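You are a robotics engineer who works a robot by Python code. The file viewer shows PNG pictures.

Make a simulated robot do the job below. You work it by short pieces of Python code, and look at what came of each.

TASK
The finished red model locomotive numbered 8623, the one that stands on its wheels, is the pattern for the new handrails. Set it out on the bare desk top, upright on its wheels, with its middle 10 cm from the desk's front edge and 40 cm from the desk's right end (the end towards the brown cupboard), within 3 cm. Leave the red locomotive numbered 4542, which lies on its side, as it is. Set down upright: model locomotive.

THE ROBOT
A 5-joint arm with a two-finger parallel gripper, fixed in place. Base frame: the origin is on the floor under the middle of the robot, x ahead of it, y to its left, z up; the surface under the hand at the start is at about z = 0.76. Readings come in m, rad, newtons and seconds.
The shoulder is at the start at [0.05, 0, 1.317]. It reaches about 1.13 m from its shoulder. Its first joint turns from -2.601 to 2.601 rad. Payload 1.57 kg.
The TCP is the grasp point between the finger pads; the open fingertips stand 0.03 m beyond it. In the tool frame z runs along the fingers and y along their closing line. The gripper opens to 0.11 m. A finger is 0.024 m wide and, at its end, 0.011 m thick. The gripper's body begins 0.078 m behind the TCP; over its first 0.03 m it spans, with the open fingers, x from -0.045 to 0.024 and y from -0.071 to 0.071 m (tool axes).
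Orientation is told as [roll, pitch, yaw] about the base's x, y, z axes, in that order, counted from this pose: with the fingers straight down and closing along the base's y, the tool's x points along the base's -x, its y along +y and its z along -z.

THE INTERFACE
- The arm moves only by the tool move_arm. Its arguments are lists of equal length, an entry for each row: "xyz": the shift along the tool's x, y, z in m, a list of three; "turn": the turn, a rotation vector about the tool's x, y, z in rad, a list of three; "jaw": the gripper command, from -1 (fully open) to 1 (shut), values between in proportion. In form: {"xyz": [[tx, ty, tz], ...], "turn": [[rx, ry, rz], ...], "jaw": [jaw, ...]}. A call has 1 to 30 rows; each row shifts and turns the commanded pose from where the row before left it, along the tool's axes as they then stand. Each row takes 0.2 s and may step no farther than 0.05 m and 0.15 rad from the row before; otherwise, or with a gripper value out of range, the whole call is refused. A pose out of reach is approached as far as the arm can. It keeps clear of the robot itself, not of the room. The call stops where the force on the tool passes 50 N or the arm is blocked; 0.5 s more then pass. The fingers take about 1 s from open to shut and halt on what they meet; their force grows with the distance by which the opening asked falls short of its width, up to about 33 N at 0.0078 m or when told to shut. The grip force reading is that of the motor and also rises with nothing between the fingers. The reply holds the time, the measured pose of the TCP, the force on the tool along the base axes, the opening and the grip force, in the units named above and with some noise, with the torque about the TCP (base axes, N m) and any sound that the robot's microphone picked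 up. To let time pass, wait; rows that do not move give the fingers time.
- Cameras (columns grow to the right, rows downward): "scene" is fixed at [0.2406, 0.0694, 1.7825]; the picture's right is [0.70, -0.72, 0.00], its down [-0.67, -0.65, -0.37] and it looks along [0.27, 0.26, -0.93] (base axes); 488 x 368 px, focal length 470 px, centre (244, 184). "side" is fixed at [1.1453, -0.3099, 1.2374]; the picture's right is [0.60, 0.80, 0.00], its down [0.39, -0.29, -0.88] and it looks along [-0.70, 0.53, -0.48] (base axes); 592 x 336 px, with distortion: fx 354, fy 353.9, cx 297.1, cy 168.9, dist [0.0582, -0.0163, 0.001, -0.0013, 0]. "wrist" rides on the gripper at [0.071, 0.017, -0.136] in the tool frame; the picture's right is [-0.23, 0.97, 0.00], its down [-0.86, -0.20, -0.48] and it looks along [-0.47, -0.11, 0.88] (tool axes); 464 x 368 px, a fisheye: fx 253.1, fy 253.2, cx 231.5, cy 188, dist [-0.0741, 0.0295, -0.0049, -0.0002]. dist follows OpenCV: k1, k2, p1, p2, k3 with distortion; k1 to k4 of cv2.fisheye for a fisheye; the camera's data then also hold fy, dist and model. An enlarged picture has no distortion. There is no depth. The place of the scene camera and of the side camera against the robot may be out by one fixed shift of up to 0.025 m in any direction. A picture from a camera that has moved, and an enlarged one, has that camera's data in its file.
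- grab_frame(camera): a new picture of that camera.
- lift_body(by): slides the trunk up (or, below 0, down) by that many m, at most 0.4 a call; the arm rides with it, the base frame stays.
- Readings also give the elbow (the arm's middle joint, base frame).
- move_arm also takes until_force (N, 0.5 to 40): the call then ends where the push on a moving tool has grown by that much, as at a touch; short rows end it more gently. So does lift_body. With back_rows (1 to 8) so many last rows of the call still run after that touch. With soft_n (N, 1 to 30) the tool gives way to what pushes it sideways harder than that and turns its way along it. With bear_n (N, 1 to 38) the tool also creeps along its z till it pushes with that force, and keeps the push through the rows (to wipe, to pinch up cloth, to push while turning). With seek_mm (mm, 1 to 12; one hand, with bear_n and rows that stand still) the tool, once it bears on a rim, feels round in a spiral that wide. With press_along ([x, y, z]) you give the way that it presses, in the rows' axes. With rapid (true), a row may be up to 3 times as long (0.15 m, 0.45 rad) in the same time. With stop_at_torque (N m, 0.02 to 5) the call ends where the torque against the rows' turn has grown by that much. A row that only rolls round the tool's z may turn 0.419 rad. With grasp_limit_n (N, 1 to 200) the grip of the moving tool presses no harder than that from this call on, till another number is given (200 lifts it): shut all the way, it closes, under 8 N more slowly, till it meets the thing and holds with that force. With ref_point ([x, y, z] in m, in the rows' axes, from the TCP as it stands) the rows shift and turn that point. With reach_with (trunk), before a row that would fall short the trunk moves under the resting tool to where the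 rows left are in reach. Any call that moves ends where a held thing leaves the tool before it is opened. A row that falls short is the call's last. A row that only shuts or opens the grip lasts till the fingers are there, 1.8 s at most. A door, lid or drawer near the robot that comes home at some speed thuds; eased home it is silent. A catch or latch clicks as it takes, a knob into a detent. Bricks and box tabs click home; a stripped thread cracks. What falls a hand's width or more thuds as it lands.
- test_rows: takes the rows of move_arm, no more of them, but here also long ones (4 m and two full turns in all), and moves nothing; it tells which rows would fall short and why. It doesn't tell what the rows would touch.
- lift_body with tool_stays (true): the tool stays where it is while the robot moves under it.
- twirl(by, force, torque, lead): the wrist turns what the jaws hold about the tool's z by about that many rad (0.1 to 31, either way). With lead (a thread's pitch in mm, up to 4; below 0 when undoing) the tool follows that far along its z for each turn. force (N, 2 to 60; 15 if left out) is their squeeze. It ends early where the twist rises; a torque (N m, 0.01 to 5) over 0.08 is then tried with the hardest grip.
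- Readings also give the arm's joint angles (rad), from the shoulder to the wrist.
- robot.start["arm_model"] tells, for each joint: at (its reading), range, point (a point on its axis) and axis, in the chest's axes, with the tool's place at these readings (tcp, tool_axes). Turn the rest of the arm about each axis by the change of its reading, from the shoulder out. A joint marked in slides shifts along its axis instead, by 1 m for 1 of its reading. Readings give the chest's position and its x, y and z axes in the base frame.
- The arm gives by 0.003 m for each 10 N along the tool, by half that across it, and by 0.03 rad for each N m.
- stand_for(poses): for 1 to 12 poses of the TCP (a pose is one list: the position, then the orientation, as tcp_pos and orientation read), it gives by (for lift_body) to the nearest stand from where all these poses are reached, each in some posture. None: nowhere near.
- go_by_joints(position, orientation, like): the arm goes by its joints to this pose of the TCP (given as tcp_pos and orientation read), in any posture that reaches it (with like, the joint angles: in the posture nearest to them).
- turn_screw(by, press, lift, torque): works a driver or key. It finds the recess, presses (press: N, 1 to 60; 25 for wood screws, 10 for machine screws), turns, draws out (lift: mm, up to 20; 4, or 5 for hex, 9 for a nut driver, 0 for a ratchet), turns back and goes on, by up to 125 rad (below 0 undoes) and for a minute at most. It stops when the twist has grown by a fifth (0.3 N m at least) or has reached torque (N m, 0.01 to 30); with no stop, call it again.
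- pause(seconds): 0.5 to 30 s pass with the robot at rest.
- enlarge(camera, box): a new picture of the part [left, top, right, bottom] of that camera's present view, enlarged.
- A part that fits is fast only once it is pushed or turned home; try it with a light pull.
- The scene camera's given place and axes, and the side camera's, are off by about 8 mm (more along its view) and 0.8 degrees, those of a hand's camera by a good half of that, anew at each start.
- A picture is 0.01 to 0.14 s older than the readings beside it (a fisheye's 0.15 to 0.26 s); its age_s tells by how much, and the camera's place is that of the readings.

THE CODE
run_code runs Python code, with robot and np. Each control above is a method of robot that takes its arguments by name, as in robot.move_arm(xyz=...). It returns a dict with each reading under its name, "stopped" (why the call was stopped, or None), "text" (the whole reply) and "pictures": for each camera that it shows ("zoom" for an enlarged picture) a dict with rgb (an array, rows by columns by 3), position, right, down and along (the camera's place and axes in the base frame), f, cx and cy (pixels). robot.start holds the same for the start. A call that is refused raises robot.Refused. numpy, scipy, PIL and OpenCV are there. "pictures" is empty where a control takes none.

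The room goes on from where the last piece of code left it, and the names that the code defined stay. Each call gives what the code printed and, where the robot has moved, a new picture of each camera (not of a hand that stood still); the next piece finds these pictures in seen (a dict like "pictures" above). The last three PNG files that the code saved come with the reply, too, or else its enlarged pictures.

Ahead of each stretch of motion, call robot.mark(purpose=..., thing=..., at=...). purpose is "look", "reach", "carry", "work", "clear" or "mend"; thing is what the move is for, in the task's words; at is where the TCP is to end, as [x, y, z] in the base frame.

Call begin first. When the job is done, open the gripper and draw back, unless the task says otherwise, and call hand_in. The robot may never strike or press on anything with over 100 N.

Request:
begin()

```text
The code runs in /workdir/runs/start0.
t: 0.0
tcp_pos: [0.6041, 0.3043, 1.0797]
orientation: [0.002, 0.0, 0.0]
force: [0.8, -0.7, -0.5]
moment: [-0.01, 0.05, 0.02]
width: 0.1103
grasp_force: 0.1
joint angles: [-0.503, 0.0, 0.0, 0.112, 0.002, -1.571, 0.503]
elbow: [0.5156, 0.2561, 1.3166]
trunk travel left (down, up): [-0.812, 0.158]
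chest position: [0.0006, -0.0001, 1.3154]
chest axes: [[1.0, 0.0, 0.0001], [0.0, 1.0, 0.0], [-0.0001, 0.0, 1.0]]
at 0 s; pictures: scene, wrist, side
```

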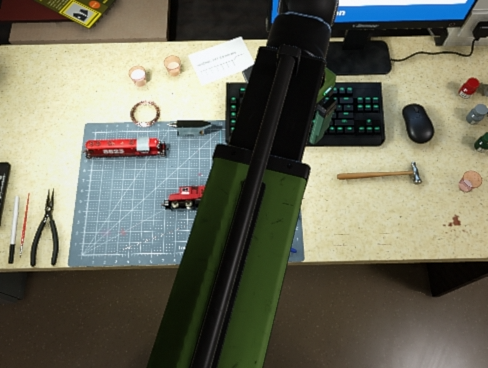

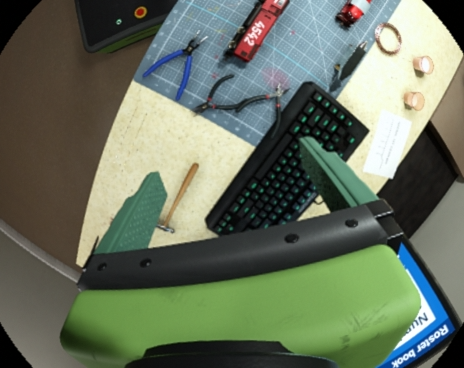

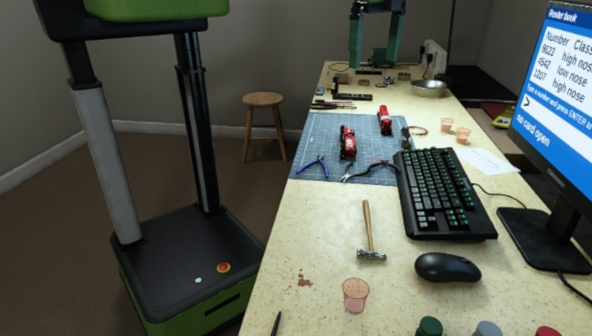

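```python
import json
for k,v in robot.start.items():
    if k!='pictures': print(k, v)
for k,v in robot.start['pictures'].items():
    print(k, {a:(b if a!='rgb' else b.shape) for a,b in v.items()})
from PIL import Image
for k,v in robot.start['pictures'].items():
    im=Image.fromarray(v['rgb']); im.resize((im.width*3,im.height*3),Image.LANCZOS).save(f'start_{k}.png')
```

```text
stopped None
text t: 0.0
tcp_pos: [0.6041, 0.3043, 1.0797]
orientation: [0.002, 0.0, 0.0]
force: [0.8, -0.7, -0.5]
moment: [-0.01, 0.05, 0.02]
width: 0.1103
grasp_force: 0.1
joint angles: [-0.503, 0.0, 0.0, 0.112, 0.002, -1.571, 0.503]
elbow: [0.5156, 0.2561, 1.3166]
trunk travel left (down, up): [-0.812, 0.158]
chest position: [0.0006, -0.0001, 1.3154]
chest axes: [[1.0, 0.0, 0.0001], [0.0, 1.0, 0.0], [-0.0001, 0.0, 1.0]]
t 0.0
tcp_pos [0.6041, 0.3043, 1.0797]
orientation [0.002, 0.0, 0.0]
force [0.8, -0.7, -0.5]
moment [-0.01, 0.05, 0.02]
width 0.1103
grasp_force 0.1
joint angles [-0.503, 0.0, 0.0, 0.112, 0.002, -1.571, 0.503]
elbow [0.5156, 0.2561, 1.3166]
trunk travel left (down, up) [-0.812, 0.158]
chest position [0.0006, -0.0001, 1.3154]
chest axes [[1.0, 0.0, 0.0001], [0.0, 1.0, 0.0], [-0.0001, 0.0, 1.0]]
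arm_model {'at': [-0.50265, 0.0, 0.0, 0.1117, 0.00105, -1.57062, 0.50248], 'range': [[-2.56563, 2.56563], [0.0, 0.0], [0.0, 0.0], [0.0, 0.38397], [-2.86234, 2.86234], [-2.00713, 2.00713], [-3.00197, 3.00197]], 'point': [[0.0501, 0.0, -0.1099], [0.0501, -0.0001, 0.0001], [0.4007, 0.1926, 0.0001], [0.5161, 0.2561, 0.0001], [0.5161, 0.2561, 0.0001], [0.6037, 0.3042, 0.0001], [0.6037, 0.3043, -0.0649]], 'axis': [[-0.0001, 0.0, -1.0], [0.0, 0.0, 0.0], [0.0, 0.0, 0.0], [0.8764, 0.4817, -0.0001], [0.8764, 0.4817, -0.0001], [0.4817, -0.8763, -0.0011], [-0.0004, 0.001, -1.0]], 'slides': [False, False, False, True, False, False, False], 'tcp': [0.6036, 0.3045, -0.2379], 'tool_axes': [[-1.0, 0.0, 0.0004], [0.0, 1.0, 0.001], [-0.0004, 0.001, -1.0]]}
scene {'position': array([0.2406, 0.0694, 1.7825]), 'right': array([ 0.6958, -0.7182,  0.    ]), 'down': array([-0.667 , -0.6462, -0.371 ]), 'along': array([ 0.2664,  0.2581, -0.9286]), 'f': 469.7, 'cx': 244.0, 'cy': 184.0, 'age_s': 0.037, 'rgb': (368, 488, 3)}
wrist {'position': array([0.5333, 0.3219, 1.2159]), 'right': array([0.2275, 0.9737, 0.0019]), 'down': array([ 0.8548, -0.2007,  0.4786]), 'along': array([ 0.4663, -0.1073, -0.8781]), 'f': 253.1, 'cx': 231.5, 'cy': 188.0, 'fy': 253.2, 'dist': array([-0.0741,  0.0295, -0.0049, -0.0002]), 'model': 'fisheye', 'age_s': 0.225, 'rgb': (368, 464, 3)}
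side {'position': array([ 1.1453, -0.3099,  1.2374]), 'right': array([0.5996, 0.8003, 0.    ]), 'down': array([ 0.3855, -0.2888, -0.8764]), 'along': array([-0.7013,  0.5255, -0.4817]), 'f': 354.0, 'cx': 297.1, 'cy': 168.9, 'fy': 353.9, 'dist': array([ 0.0582, -0.0163,  0.001 , -0.0013,  0.    ]), 'model': 'radial', 'age_s': 0.04, 'rgb': (336, 592, 3)}
at 0 s; pictures: start_scene.png, start_wrist.png, start_side.png
```

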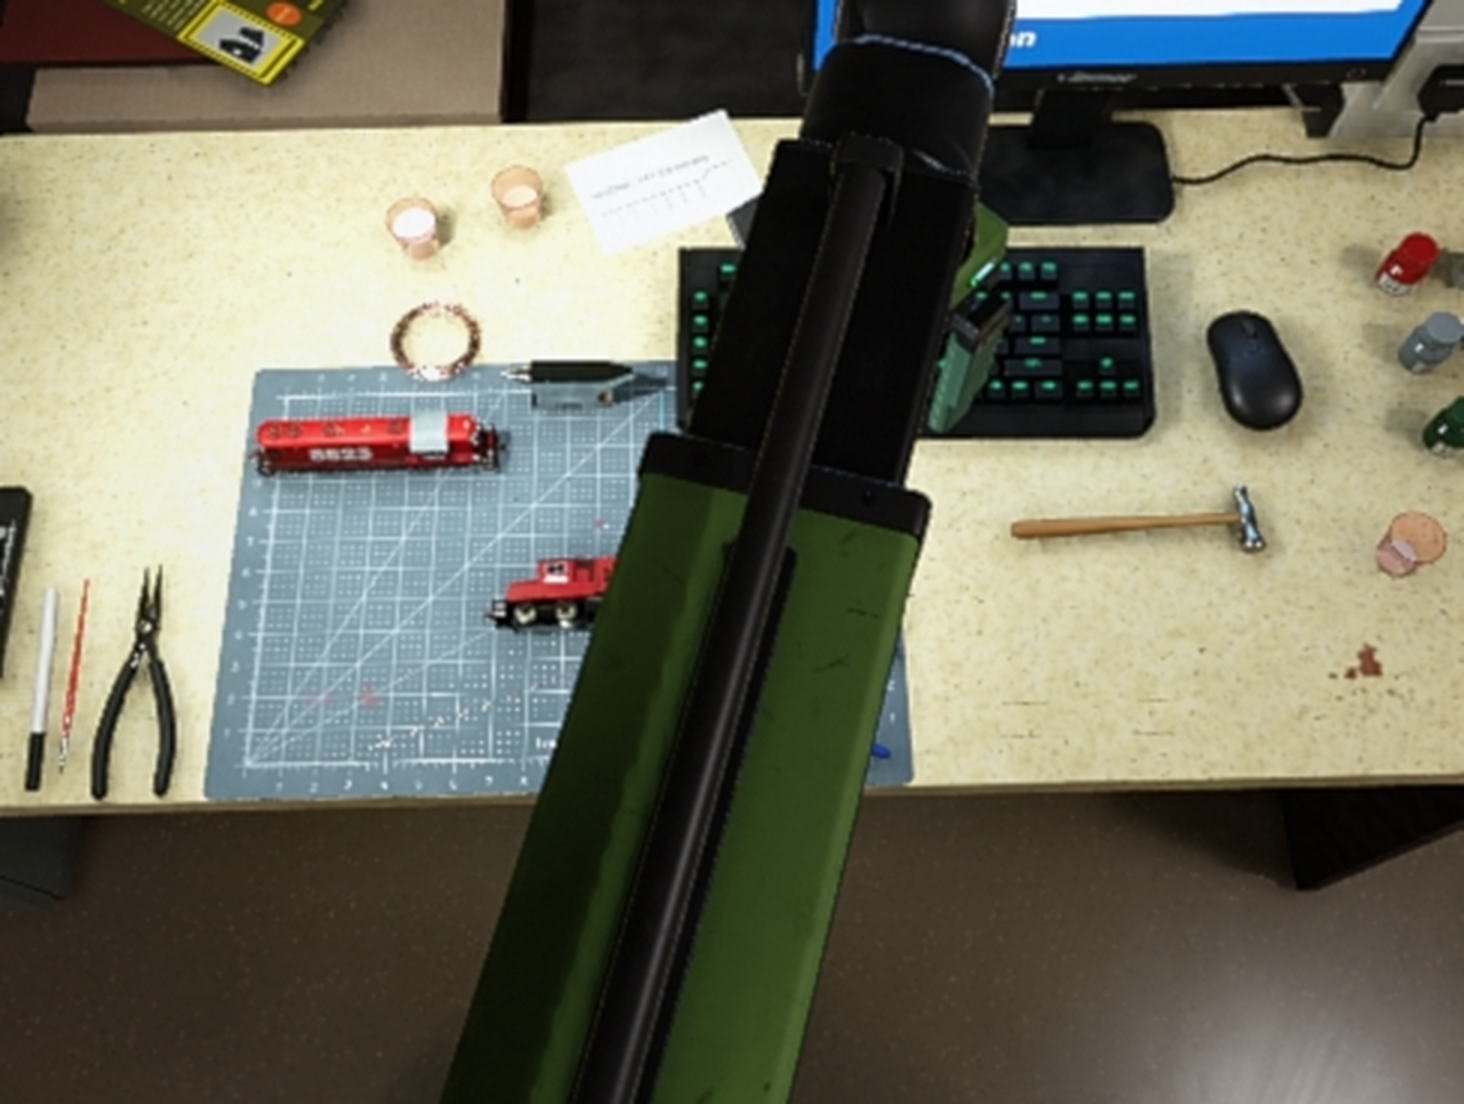

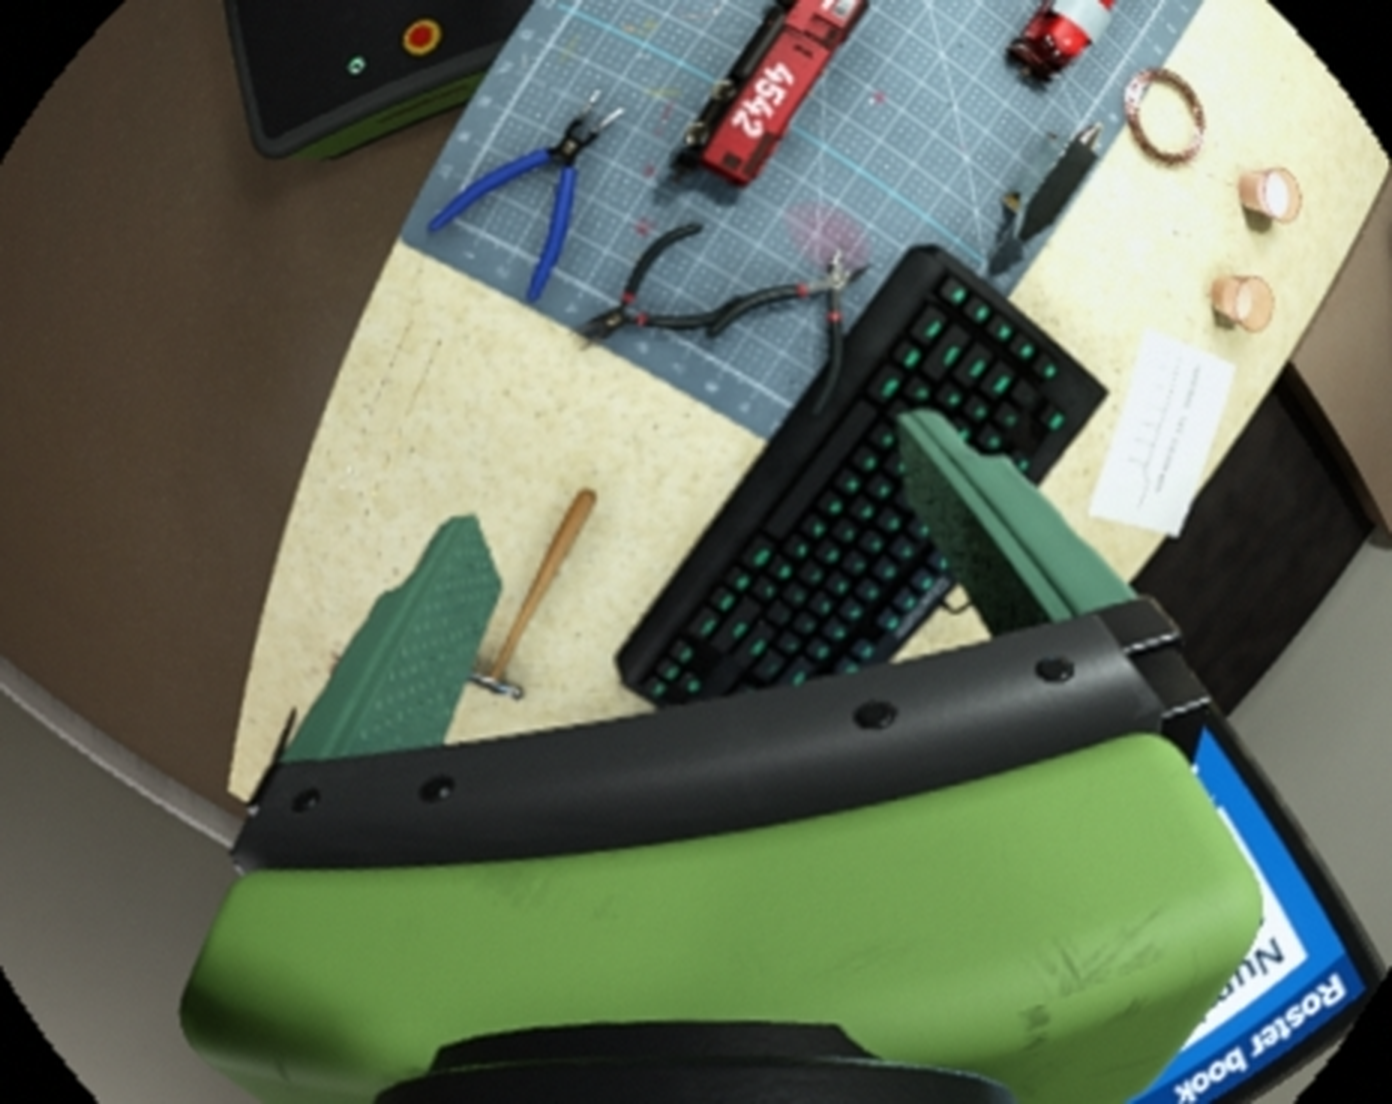

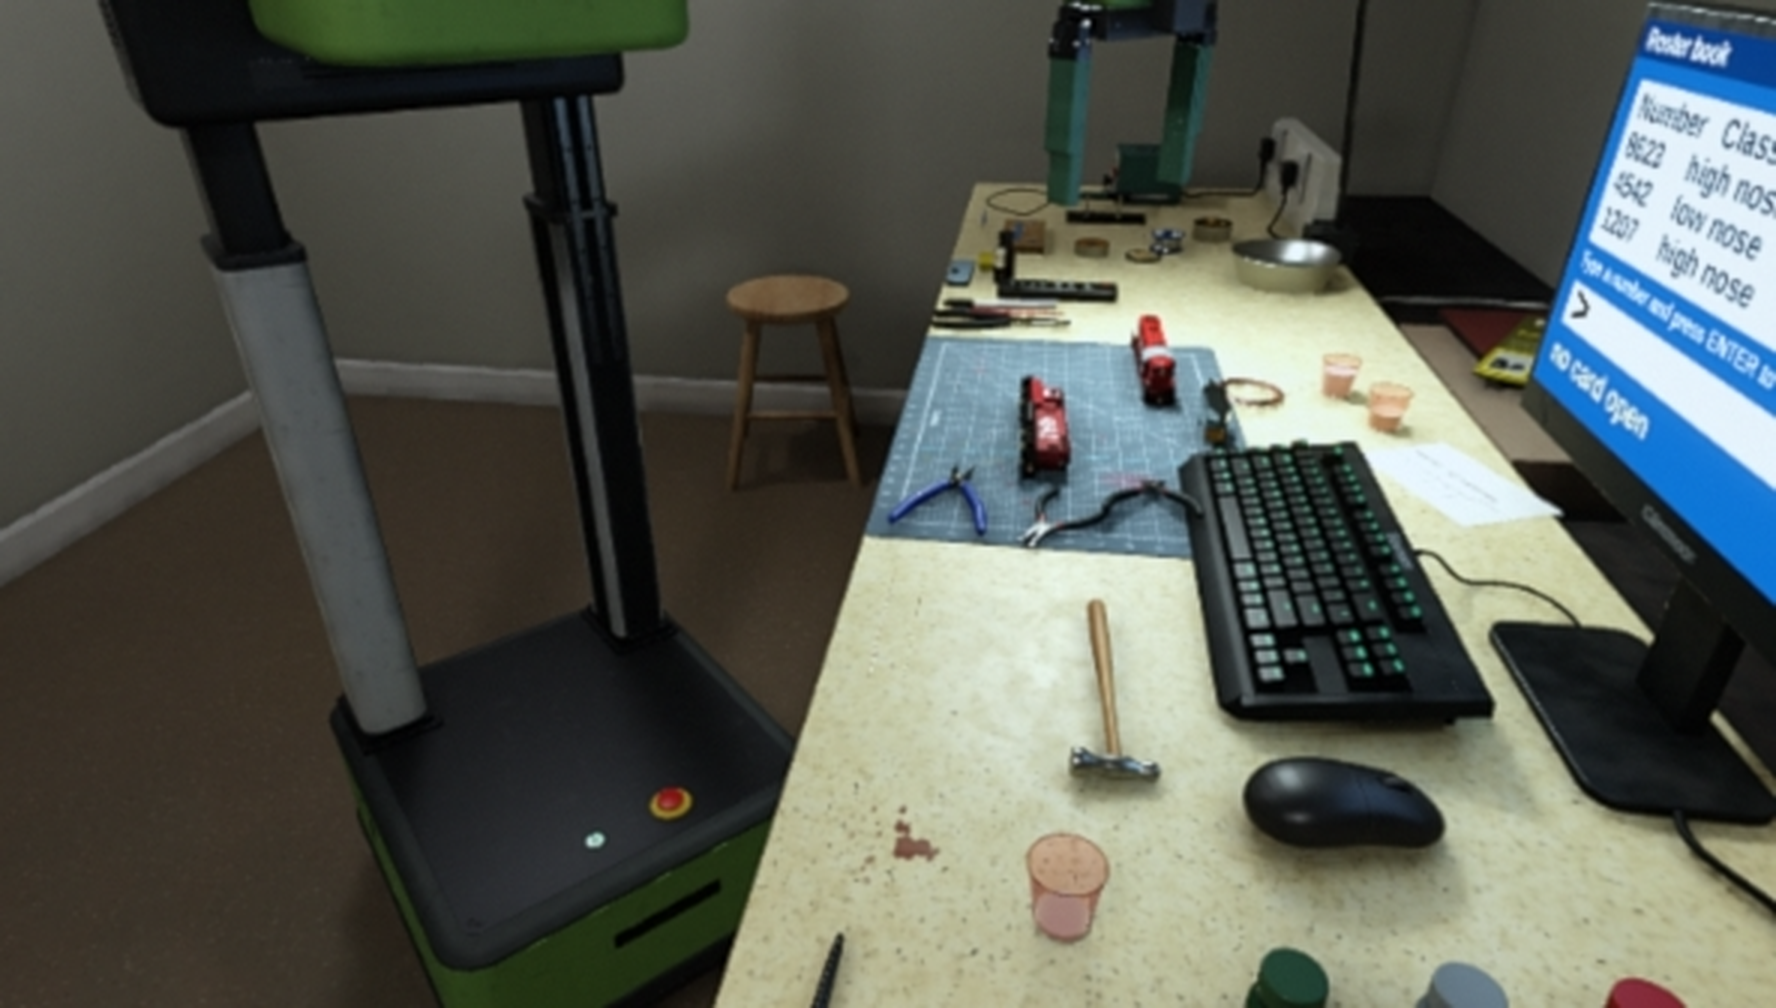

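```python
import cv2
def ray(c,u,v):
    f=c['f']; fy=c.get('fy',f)
    K=np.array([[f,0,c['cx']],[0,fy,c['cy']],[0,0,1.]])
    p=np.array([[[u,v]]],float)
    m=c.get('model')
    if m=='fisheye': n=cv2.fisheye.undistortPoints(p,K,np.array(c['dist'],float).reshape(4,1))[0,0]
    elif m=='radial': n=cv2.undistortPoints(p,K,np.array(c['dist'],float))[0,0]
    else: n=np.array([(u-c['cx'])/f,(v-c['cy'])/fy])
    d=n[0]*np.array(c['right'])+n[1]*np.array(c['down'])+np.array(c['along'])
    return np.array(c['position']),d/np.linalg.norm(d)
def hit(c,u,v,z=0.76):
    o,d=ray(c,u,v); return o+d*(z-o[2])/d[2]
def proj(c,P):
    P=np.atleast_2d(P)-np.array(c['position'])
    X=np.stack([P@np.array(c['right']),P@np.array(c['down']),P@np.array(c['along'])],1)
    f=c['f']; fy=c.get('fy',f)
    K=np.array([[f,0,c['cx']],[0,fy,c['cy']],[0,0,1.]])
    m=c.get('model')
    if m=='fisheye': return cv2.fisheye.projectPoints(X.reshape(-1,1,3),np.zeros(3),np.zeros(3),K,np.array(c['dist'],float).reshape(4,1))[0].reshape(-1,2)
    return cv2.projectPoints(X.reshape(-1,1,3),np.zeros(3),np.zeros(3),K,np.array(c['dist'],float) if m=='radial' else None)[0].reshape(-1,2)
S0=robot.start['pictures']
print('corner',hit(S0['wrist'],228/3,790/3))
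for u,v in [(400,240),(300,470),(255,640)]: print('wrist edge',hit(S0['wrist'],u/3,v/3))
for u,v in [(0,812),(205,800),(912,783),(1460,772)]: print('scene edge',hit(S0['scene'],u/3,v/3))
for u,v in [(975,183),(925,338),(865,537),(718,1000)]: print('side edge',hit(S0['side'],u/3,v/3))
Z={}
def zoom(name,cam,box):
    r=robot.enlarge(camera=cam,box=box); z=r['pictures']['zoom']; Z[name]=z
    print(name,{a:(b if a!='rgb' else b.shape) for a,b in z.items()})
    Image.fromarray(z['rgb']).save(name+'.png'); return z
zoom('z_loco','scene',[75,115,180,185])
zoom('z_corner','wrist',[30,200,150,300])
zoom('z_side','side',[350,90,420,145])
```

```text
corner [ 0.92835474 -0.27865689  0.76      ]
wrist edge [0.50906443 0.13957125 0.76      ]
wrist edge [0.63552922 0.00733514 0.76      ]
wrist edge [ 0.76161569 -0.11495575  0.76      ]
scene edge [0.01690739 0.59442257 0.76      ]
scene edge [0.12618035 0.49426005 0.76      ]
scene edge [0.49476071 0.13184206 0.76      ]
scene edge [ 0.78136886 -0.15224048  0.76      ]
side edge [-0.56178615  1.18653501  0.76      ]
side edge [0.10922841 0.52169425 0.76      ]
side edge [0.48093648 0.15877658 0.76      ]
side edge [ 0.80952365 -0.16678223  0.76      ]
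z_loco {'position': array([0.2406, 0.0694, 1.7825]), 'right': array([ 0.6958, -0.7182,  0.    ]), 'down': array([-0.667 , -0.6462, -0.371 ]), 'along': array([ 0.2664,  0.2581, -0.9286]), 'f': 2183.0, 'cx': 785.4, 'cy': 342.0, 'age_s': 0.037, 'rgb': (368, 488, 3)}
z_corner {'position': array([0.5333, 0.3219, 1.2159]), 'right': array([0.2275, 0.9737, 0.0019]), 'down': array([ 0.8548, -0.2007,  0.4786]), 'along': array([ 0.4663, -0.1073, -0.8781]), 'f': 515.2, 'cx': 637.3, 'cy': 41.9, 'age_s': 0.225, 'rgb': (464, 464, 3)}
z_side {'position': array([ 1.1453, -0.3099,  1.2374]), 'right': array([0.5996, 0.8003, 0.    ]), 'down': array([ 0.3855, -0.2888, -0.8764]), 'along': array([-0.7013,  0.5255, -0.4817]), 'f': 2158.9, 'cx': -237.7, 'cy': 479.9, 'age_s': 0.04, 'rgb': (335, 592, 3)}
at 0 s; pictures: z_loco.png, z_corner.png, z_side.png
```

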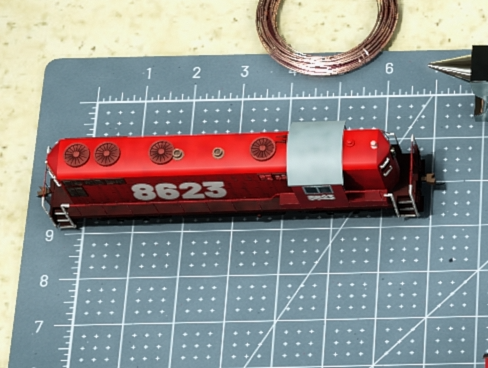

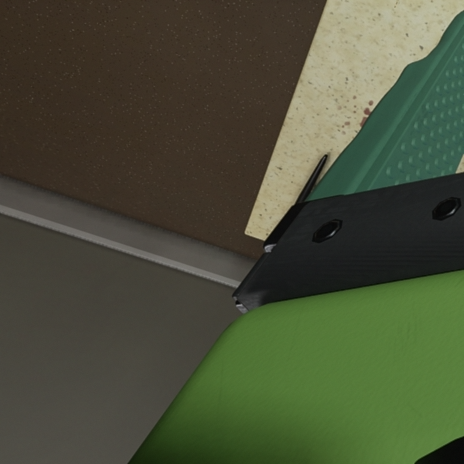

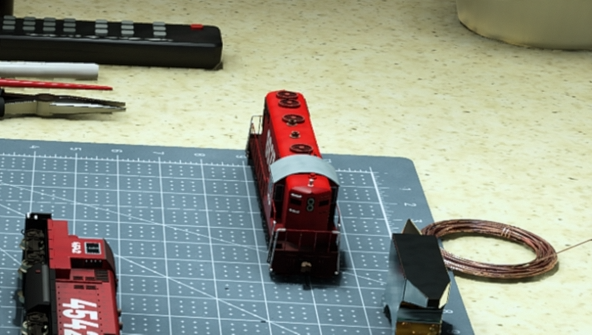

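```python
def zoomq(name,cam,box):
    r=robot.enlarge(camera=cam,box=[int(b) for b in box]); z=r['pictures']['zoom']; z['cam']=cam; Z[name]=z; return z
a=zoomq('l1','scene',[80,125,130,170]); b=zoomq('l2','scene',[125,125,175,170]); c=zoomq('l3','side',[365,100,405,140]); d=zoomq('l4','wrist',[320,0,390,50])
for z in (a,b,c,d): print(z['f'],z['cx'],z['cy'],z['rgb'].shape)
def up(z,s=2): 
    im=Image.fromarray(z['rgb']); return im.resize((im.width*s,im.height*s),Image.LANCZOS)
Image.fromarray(np.hstack([np.array(up(a)),np.array(up(b))])).save('l12.png'); up(c).save('l3.png'); up(d).save('l4.png')
```

```text
3841.1 1380.7 482.5 (368, 488, 3)
3841.1 1012.7 482.5 (368, 488, 3)
2970.1 -438.9 576.5 (335, 592, 3)
731.1 -310.2 932.4 (464, 464, 3)
at 0 s; pictures: l12.png, l3.png, l4.png
```

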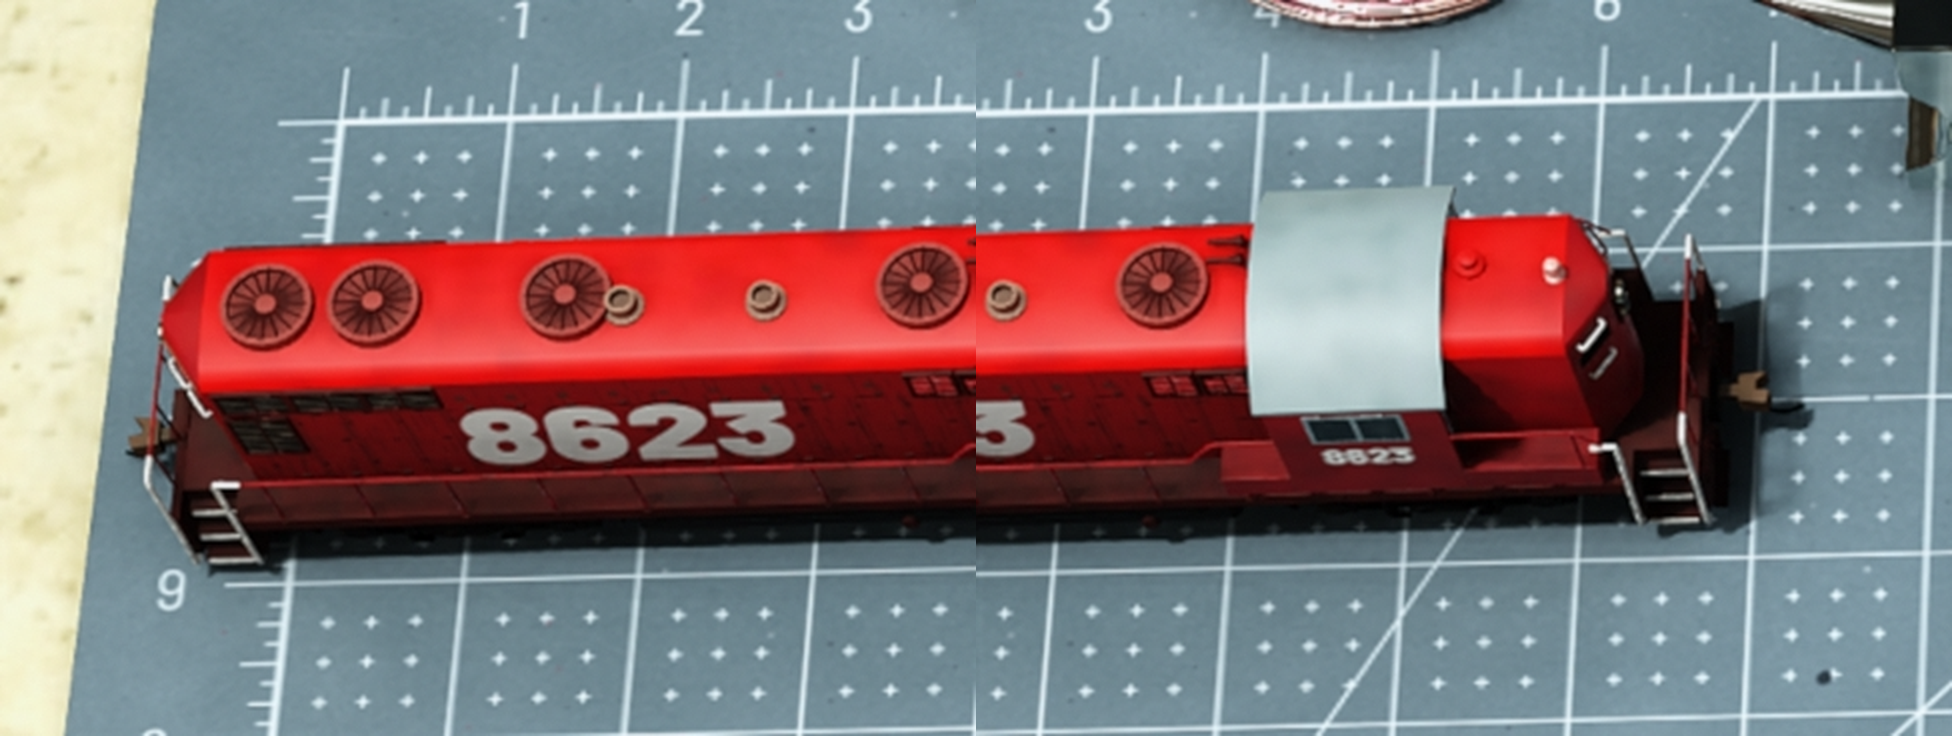

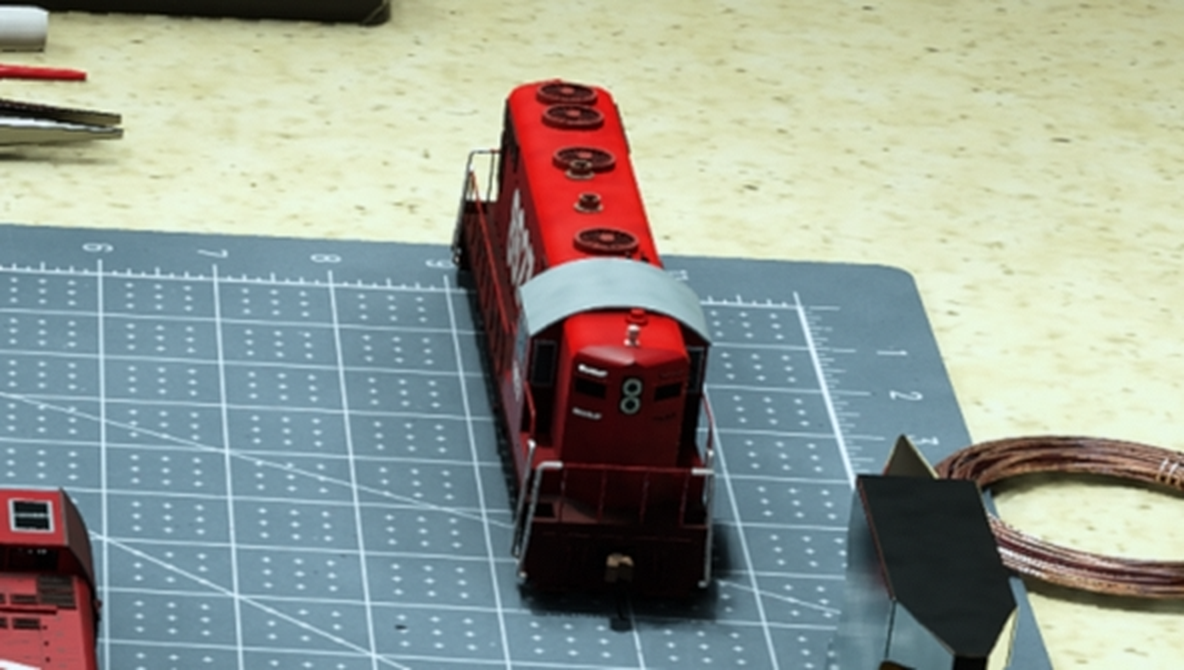

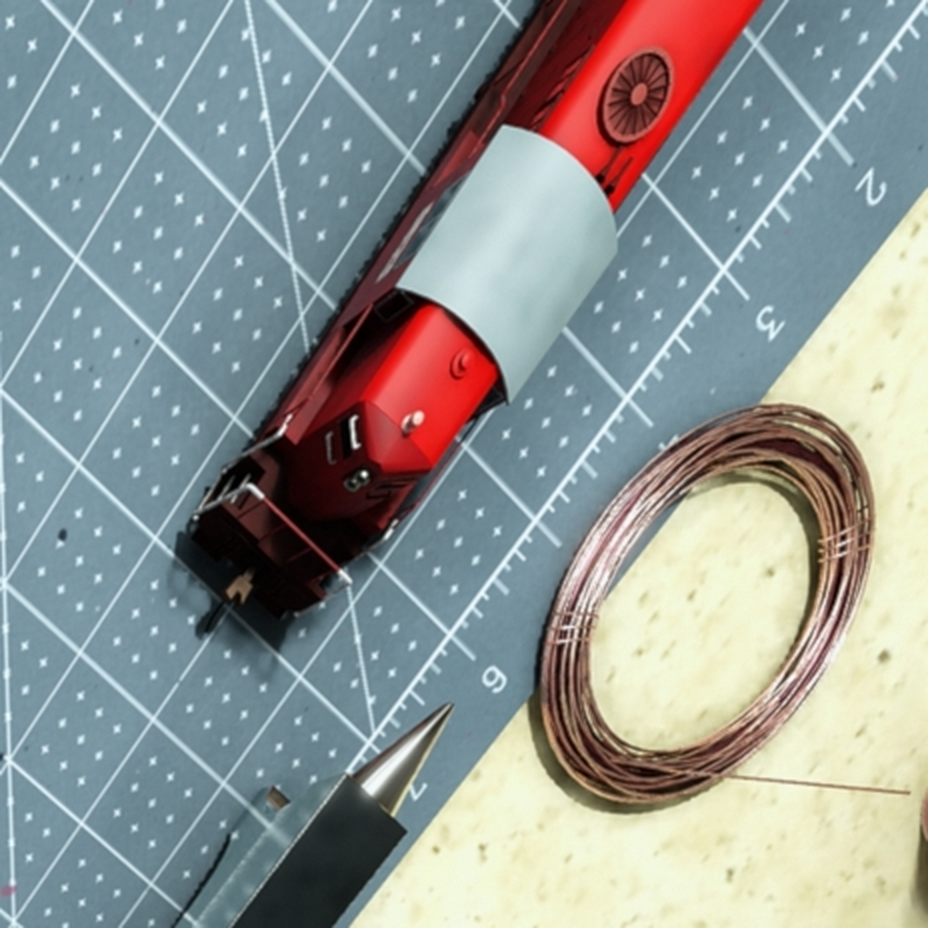

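```python
import time
t0=time.time()
T={'scene':[],'side':[],'wrist':[]}
def tiles(cam,x0,y0,x1,y1,w,h):
    out=[]
    nx=int(np.ceil((x1-x0)/w)); ny=int(np.ceil((y1-y0)/h))
    for x in np.linspace(x0,x1-w,nx):
        for y in np.linspace(y0,y1-h,ny):
            out.append(zoomq('tmp',cam,[x,y,x+w,y+h]))
    return out
T['scene']=tiles('scene',0,35,488,280,120,90)
print(time.time()-t0)
T['side']=tiles('side',235,100,530,336,110,62)
print(time.time()-t0)
T['wrist']=tiles('wrist',70,0,464,280,90,90)
print(time.time()-t0)
# desk frame: U along front edge to the right, V into desk
U=np.array([0.7135,-0.7007,0]);U/=np.linalg.norm(U);V=np.array([-U[1],U[0],0]);O=np.array([0.5,0.14,0])
def ortho(ts,z=0.76,u0=-0.75,u1=0.7,v0=-0.08,v1=0.7,res=0.0005):
    us=np.arange(u0,u1,res);vs=np.arange(v1,v0,-res)
    uu,vv=np.meshgrid(us,vs)
    P=(O+uu[...,None]*U+vv[...,None]*V+np.array([0,0,z])).astype(np.float32)
    out=np.zeros(uu.shape+(3,),np.uint8);best=np.zeros(uu.shape,np.float32)
    for c in ts:
        Q=P-np.array(c['position'],np.float32)
        d=Q@np.array(c['along'],np.float32)
        x=(Q@np.array(c['right'],np.float32)/d*c['f']+c['cx']).astype(np.float32)
        y=(Q@np.array(c['down'],np.float32)/d*c['f']+c['cy']).astype(np.float32)
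        H,W=c['rgb'].shape[:2]
        w=np.minimum(np.minimum(x,W-1-x),np.minimum(y,H-1-y));w[d<=0]=-1
        m=w>best
        if not m.any(): continue
        im=cv2.remap(c['rgb'],x,y,cv2.INTER_LINEAR)
        out[m]=im[m];best[m]=w[m]
    return out
OR={k:ortho(v) for k,v in T.items()}
for k,v in OR.items(): Image.fromarray(v).resize((v.shape[1]*2//3,v.shape[0]*2//3),Image.LANCZOS).save('or_'+k+'.png')
print(time.time()-t0)
```

```text
6.2703328132629395
12.041198492050171
25.75710105895996
32.42867851257324
at 0 s; pictures: or_scene.png, or_side.png, or_wrist.png
```

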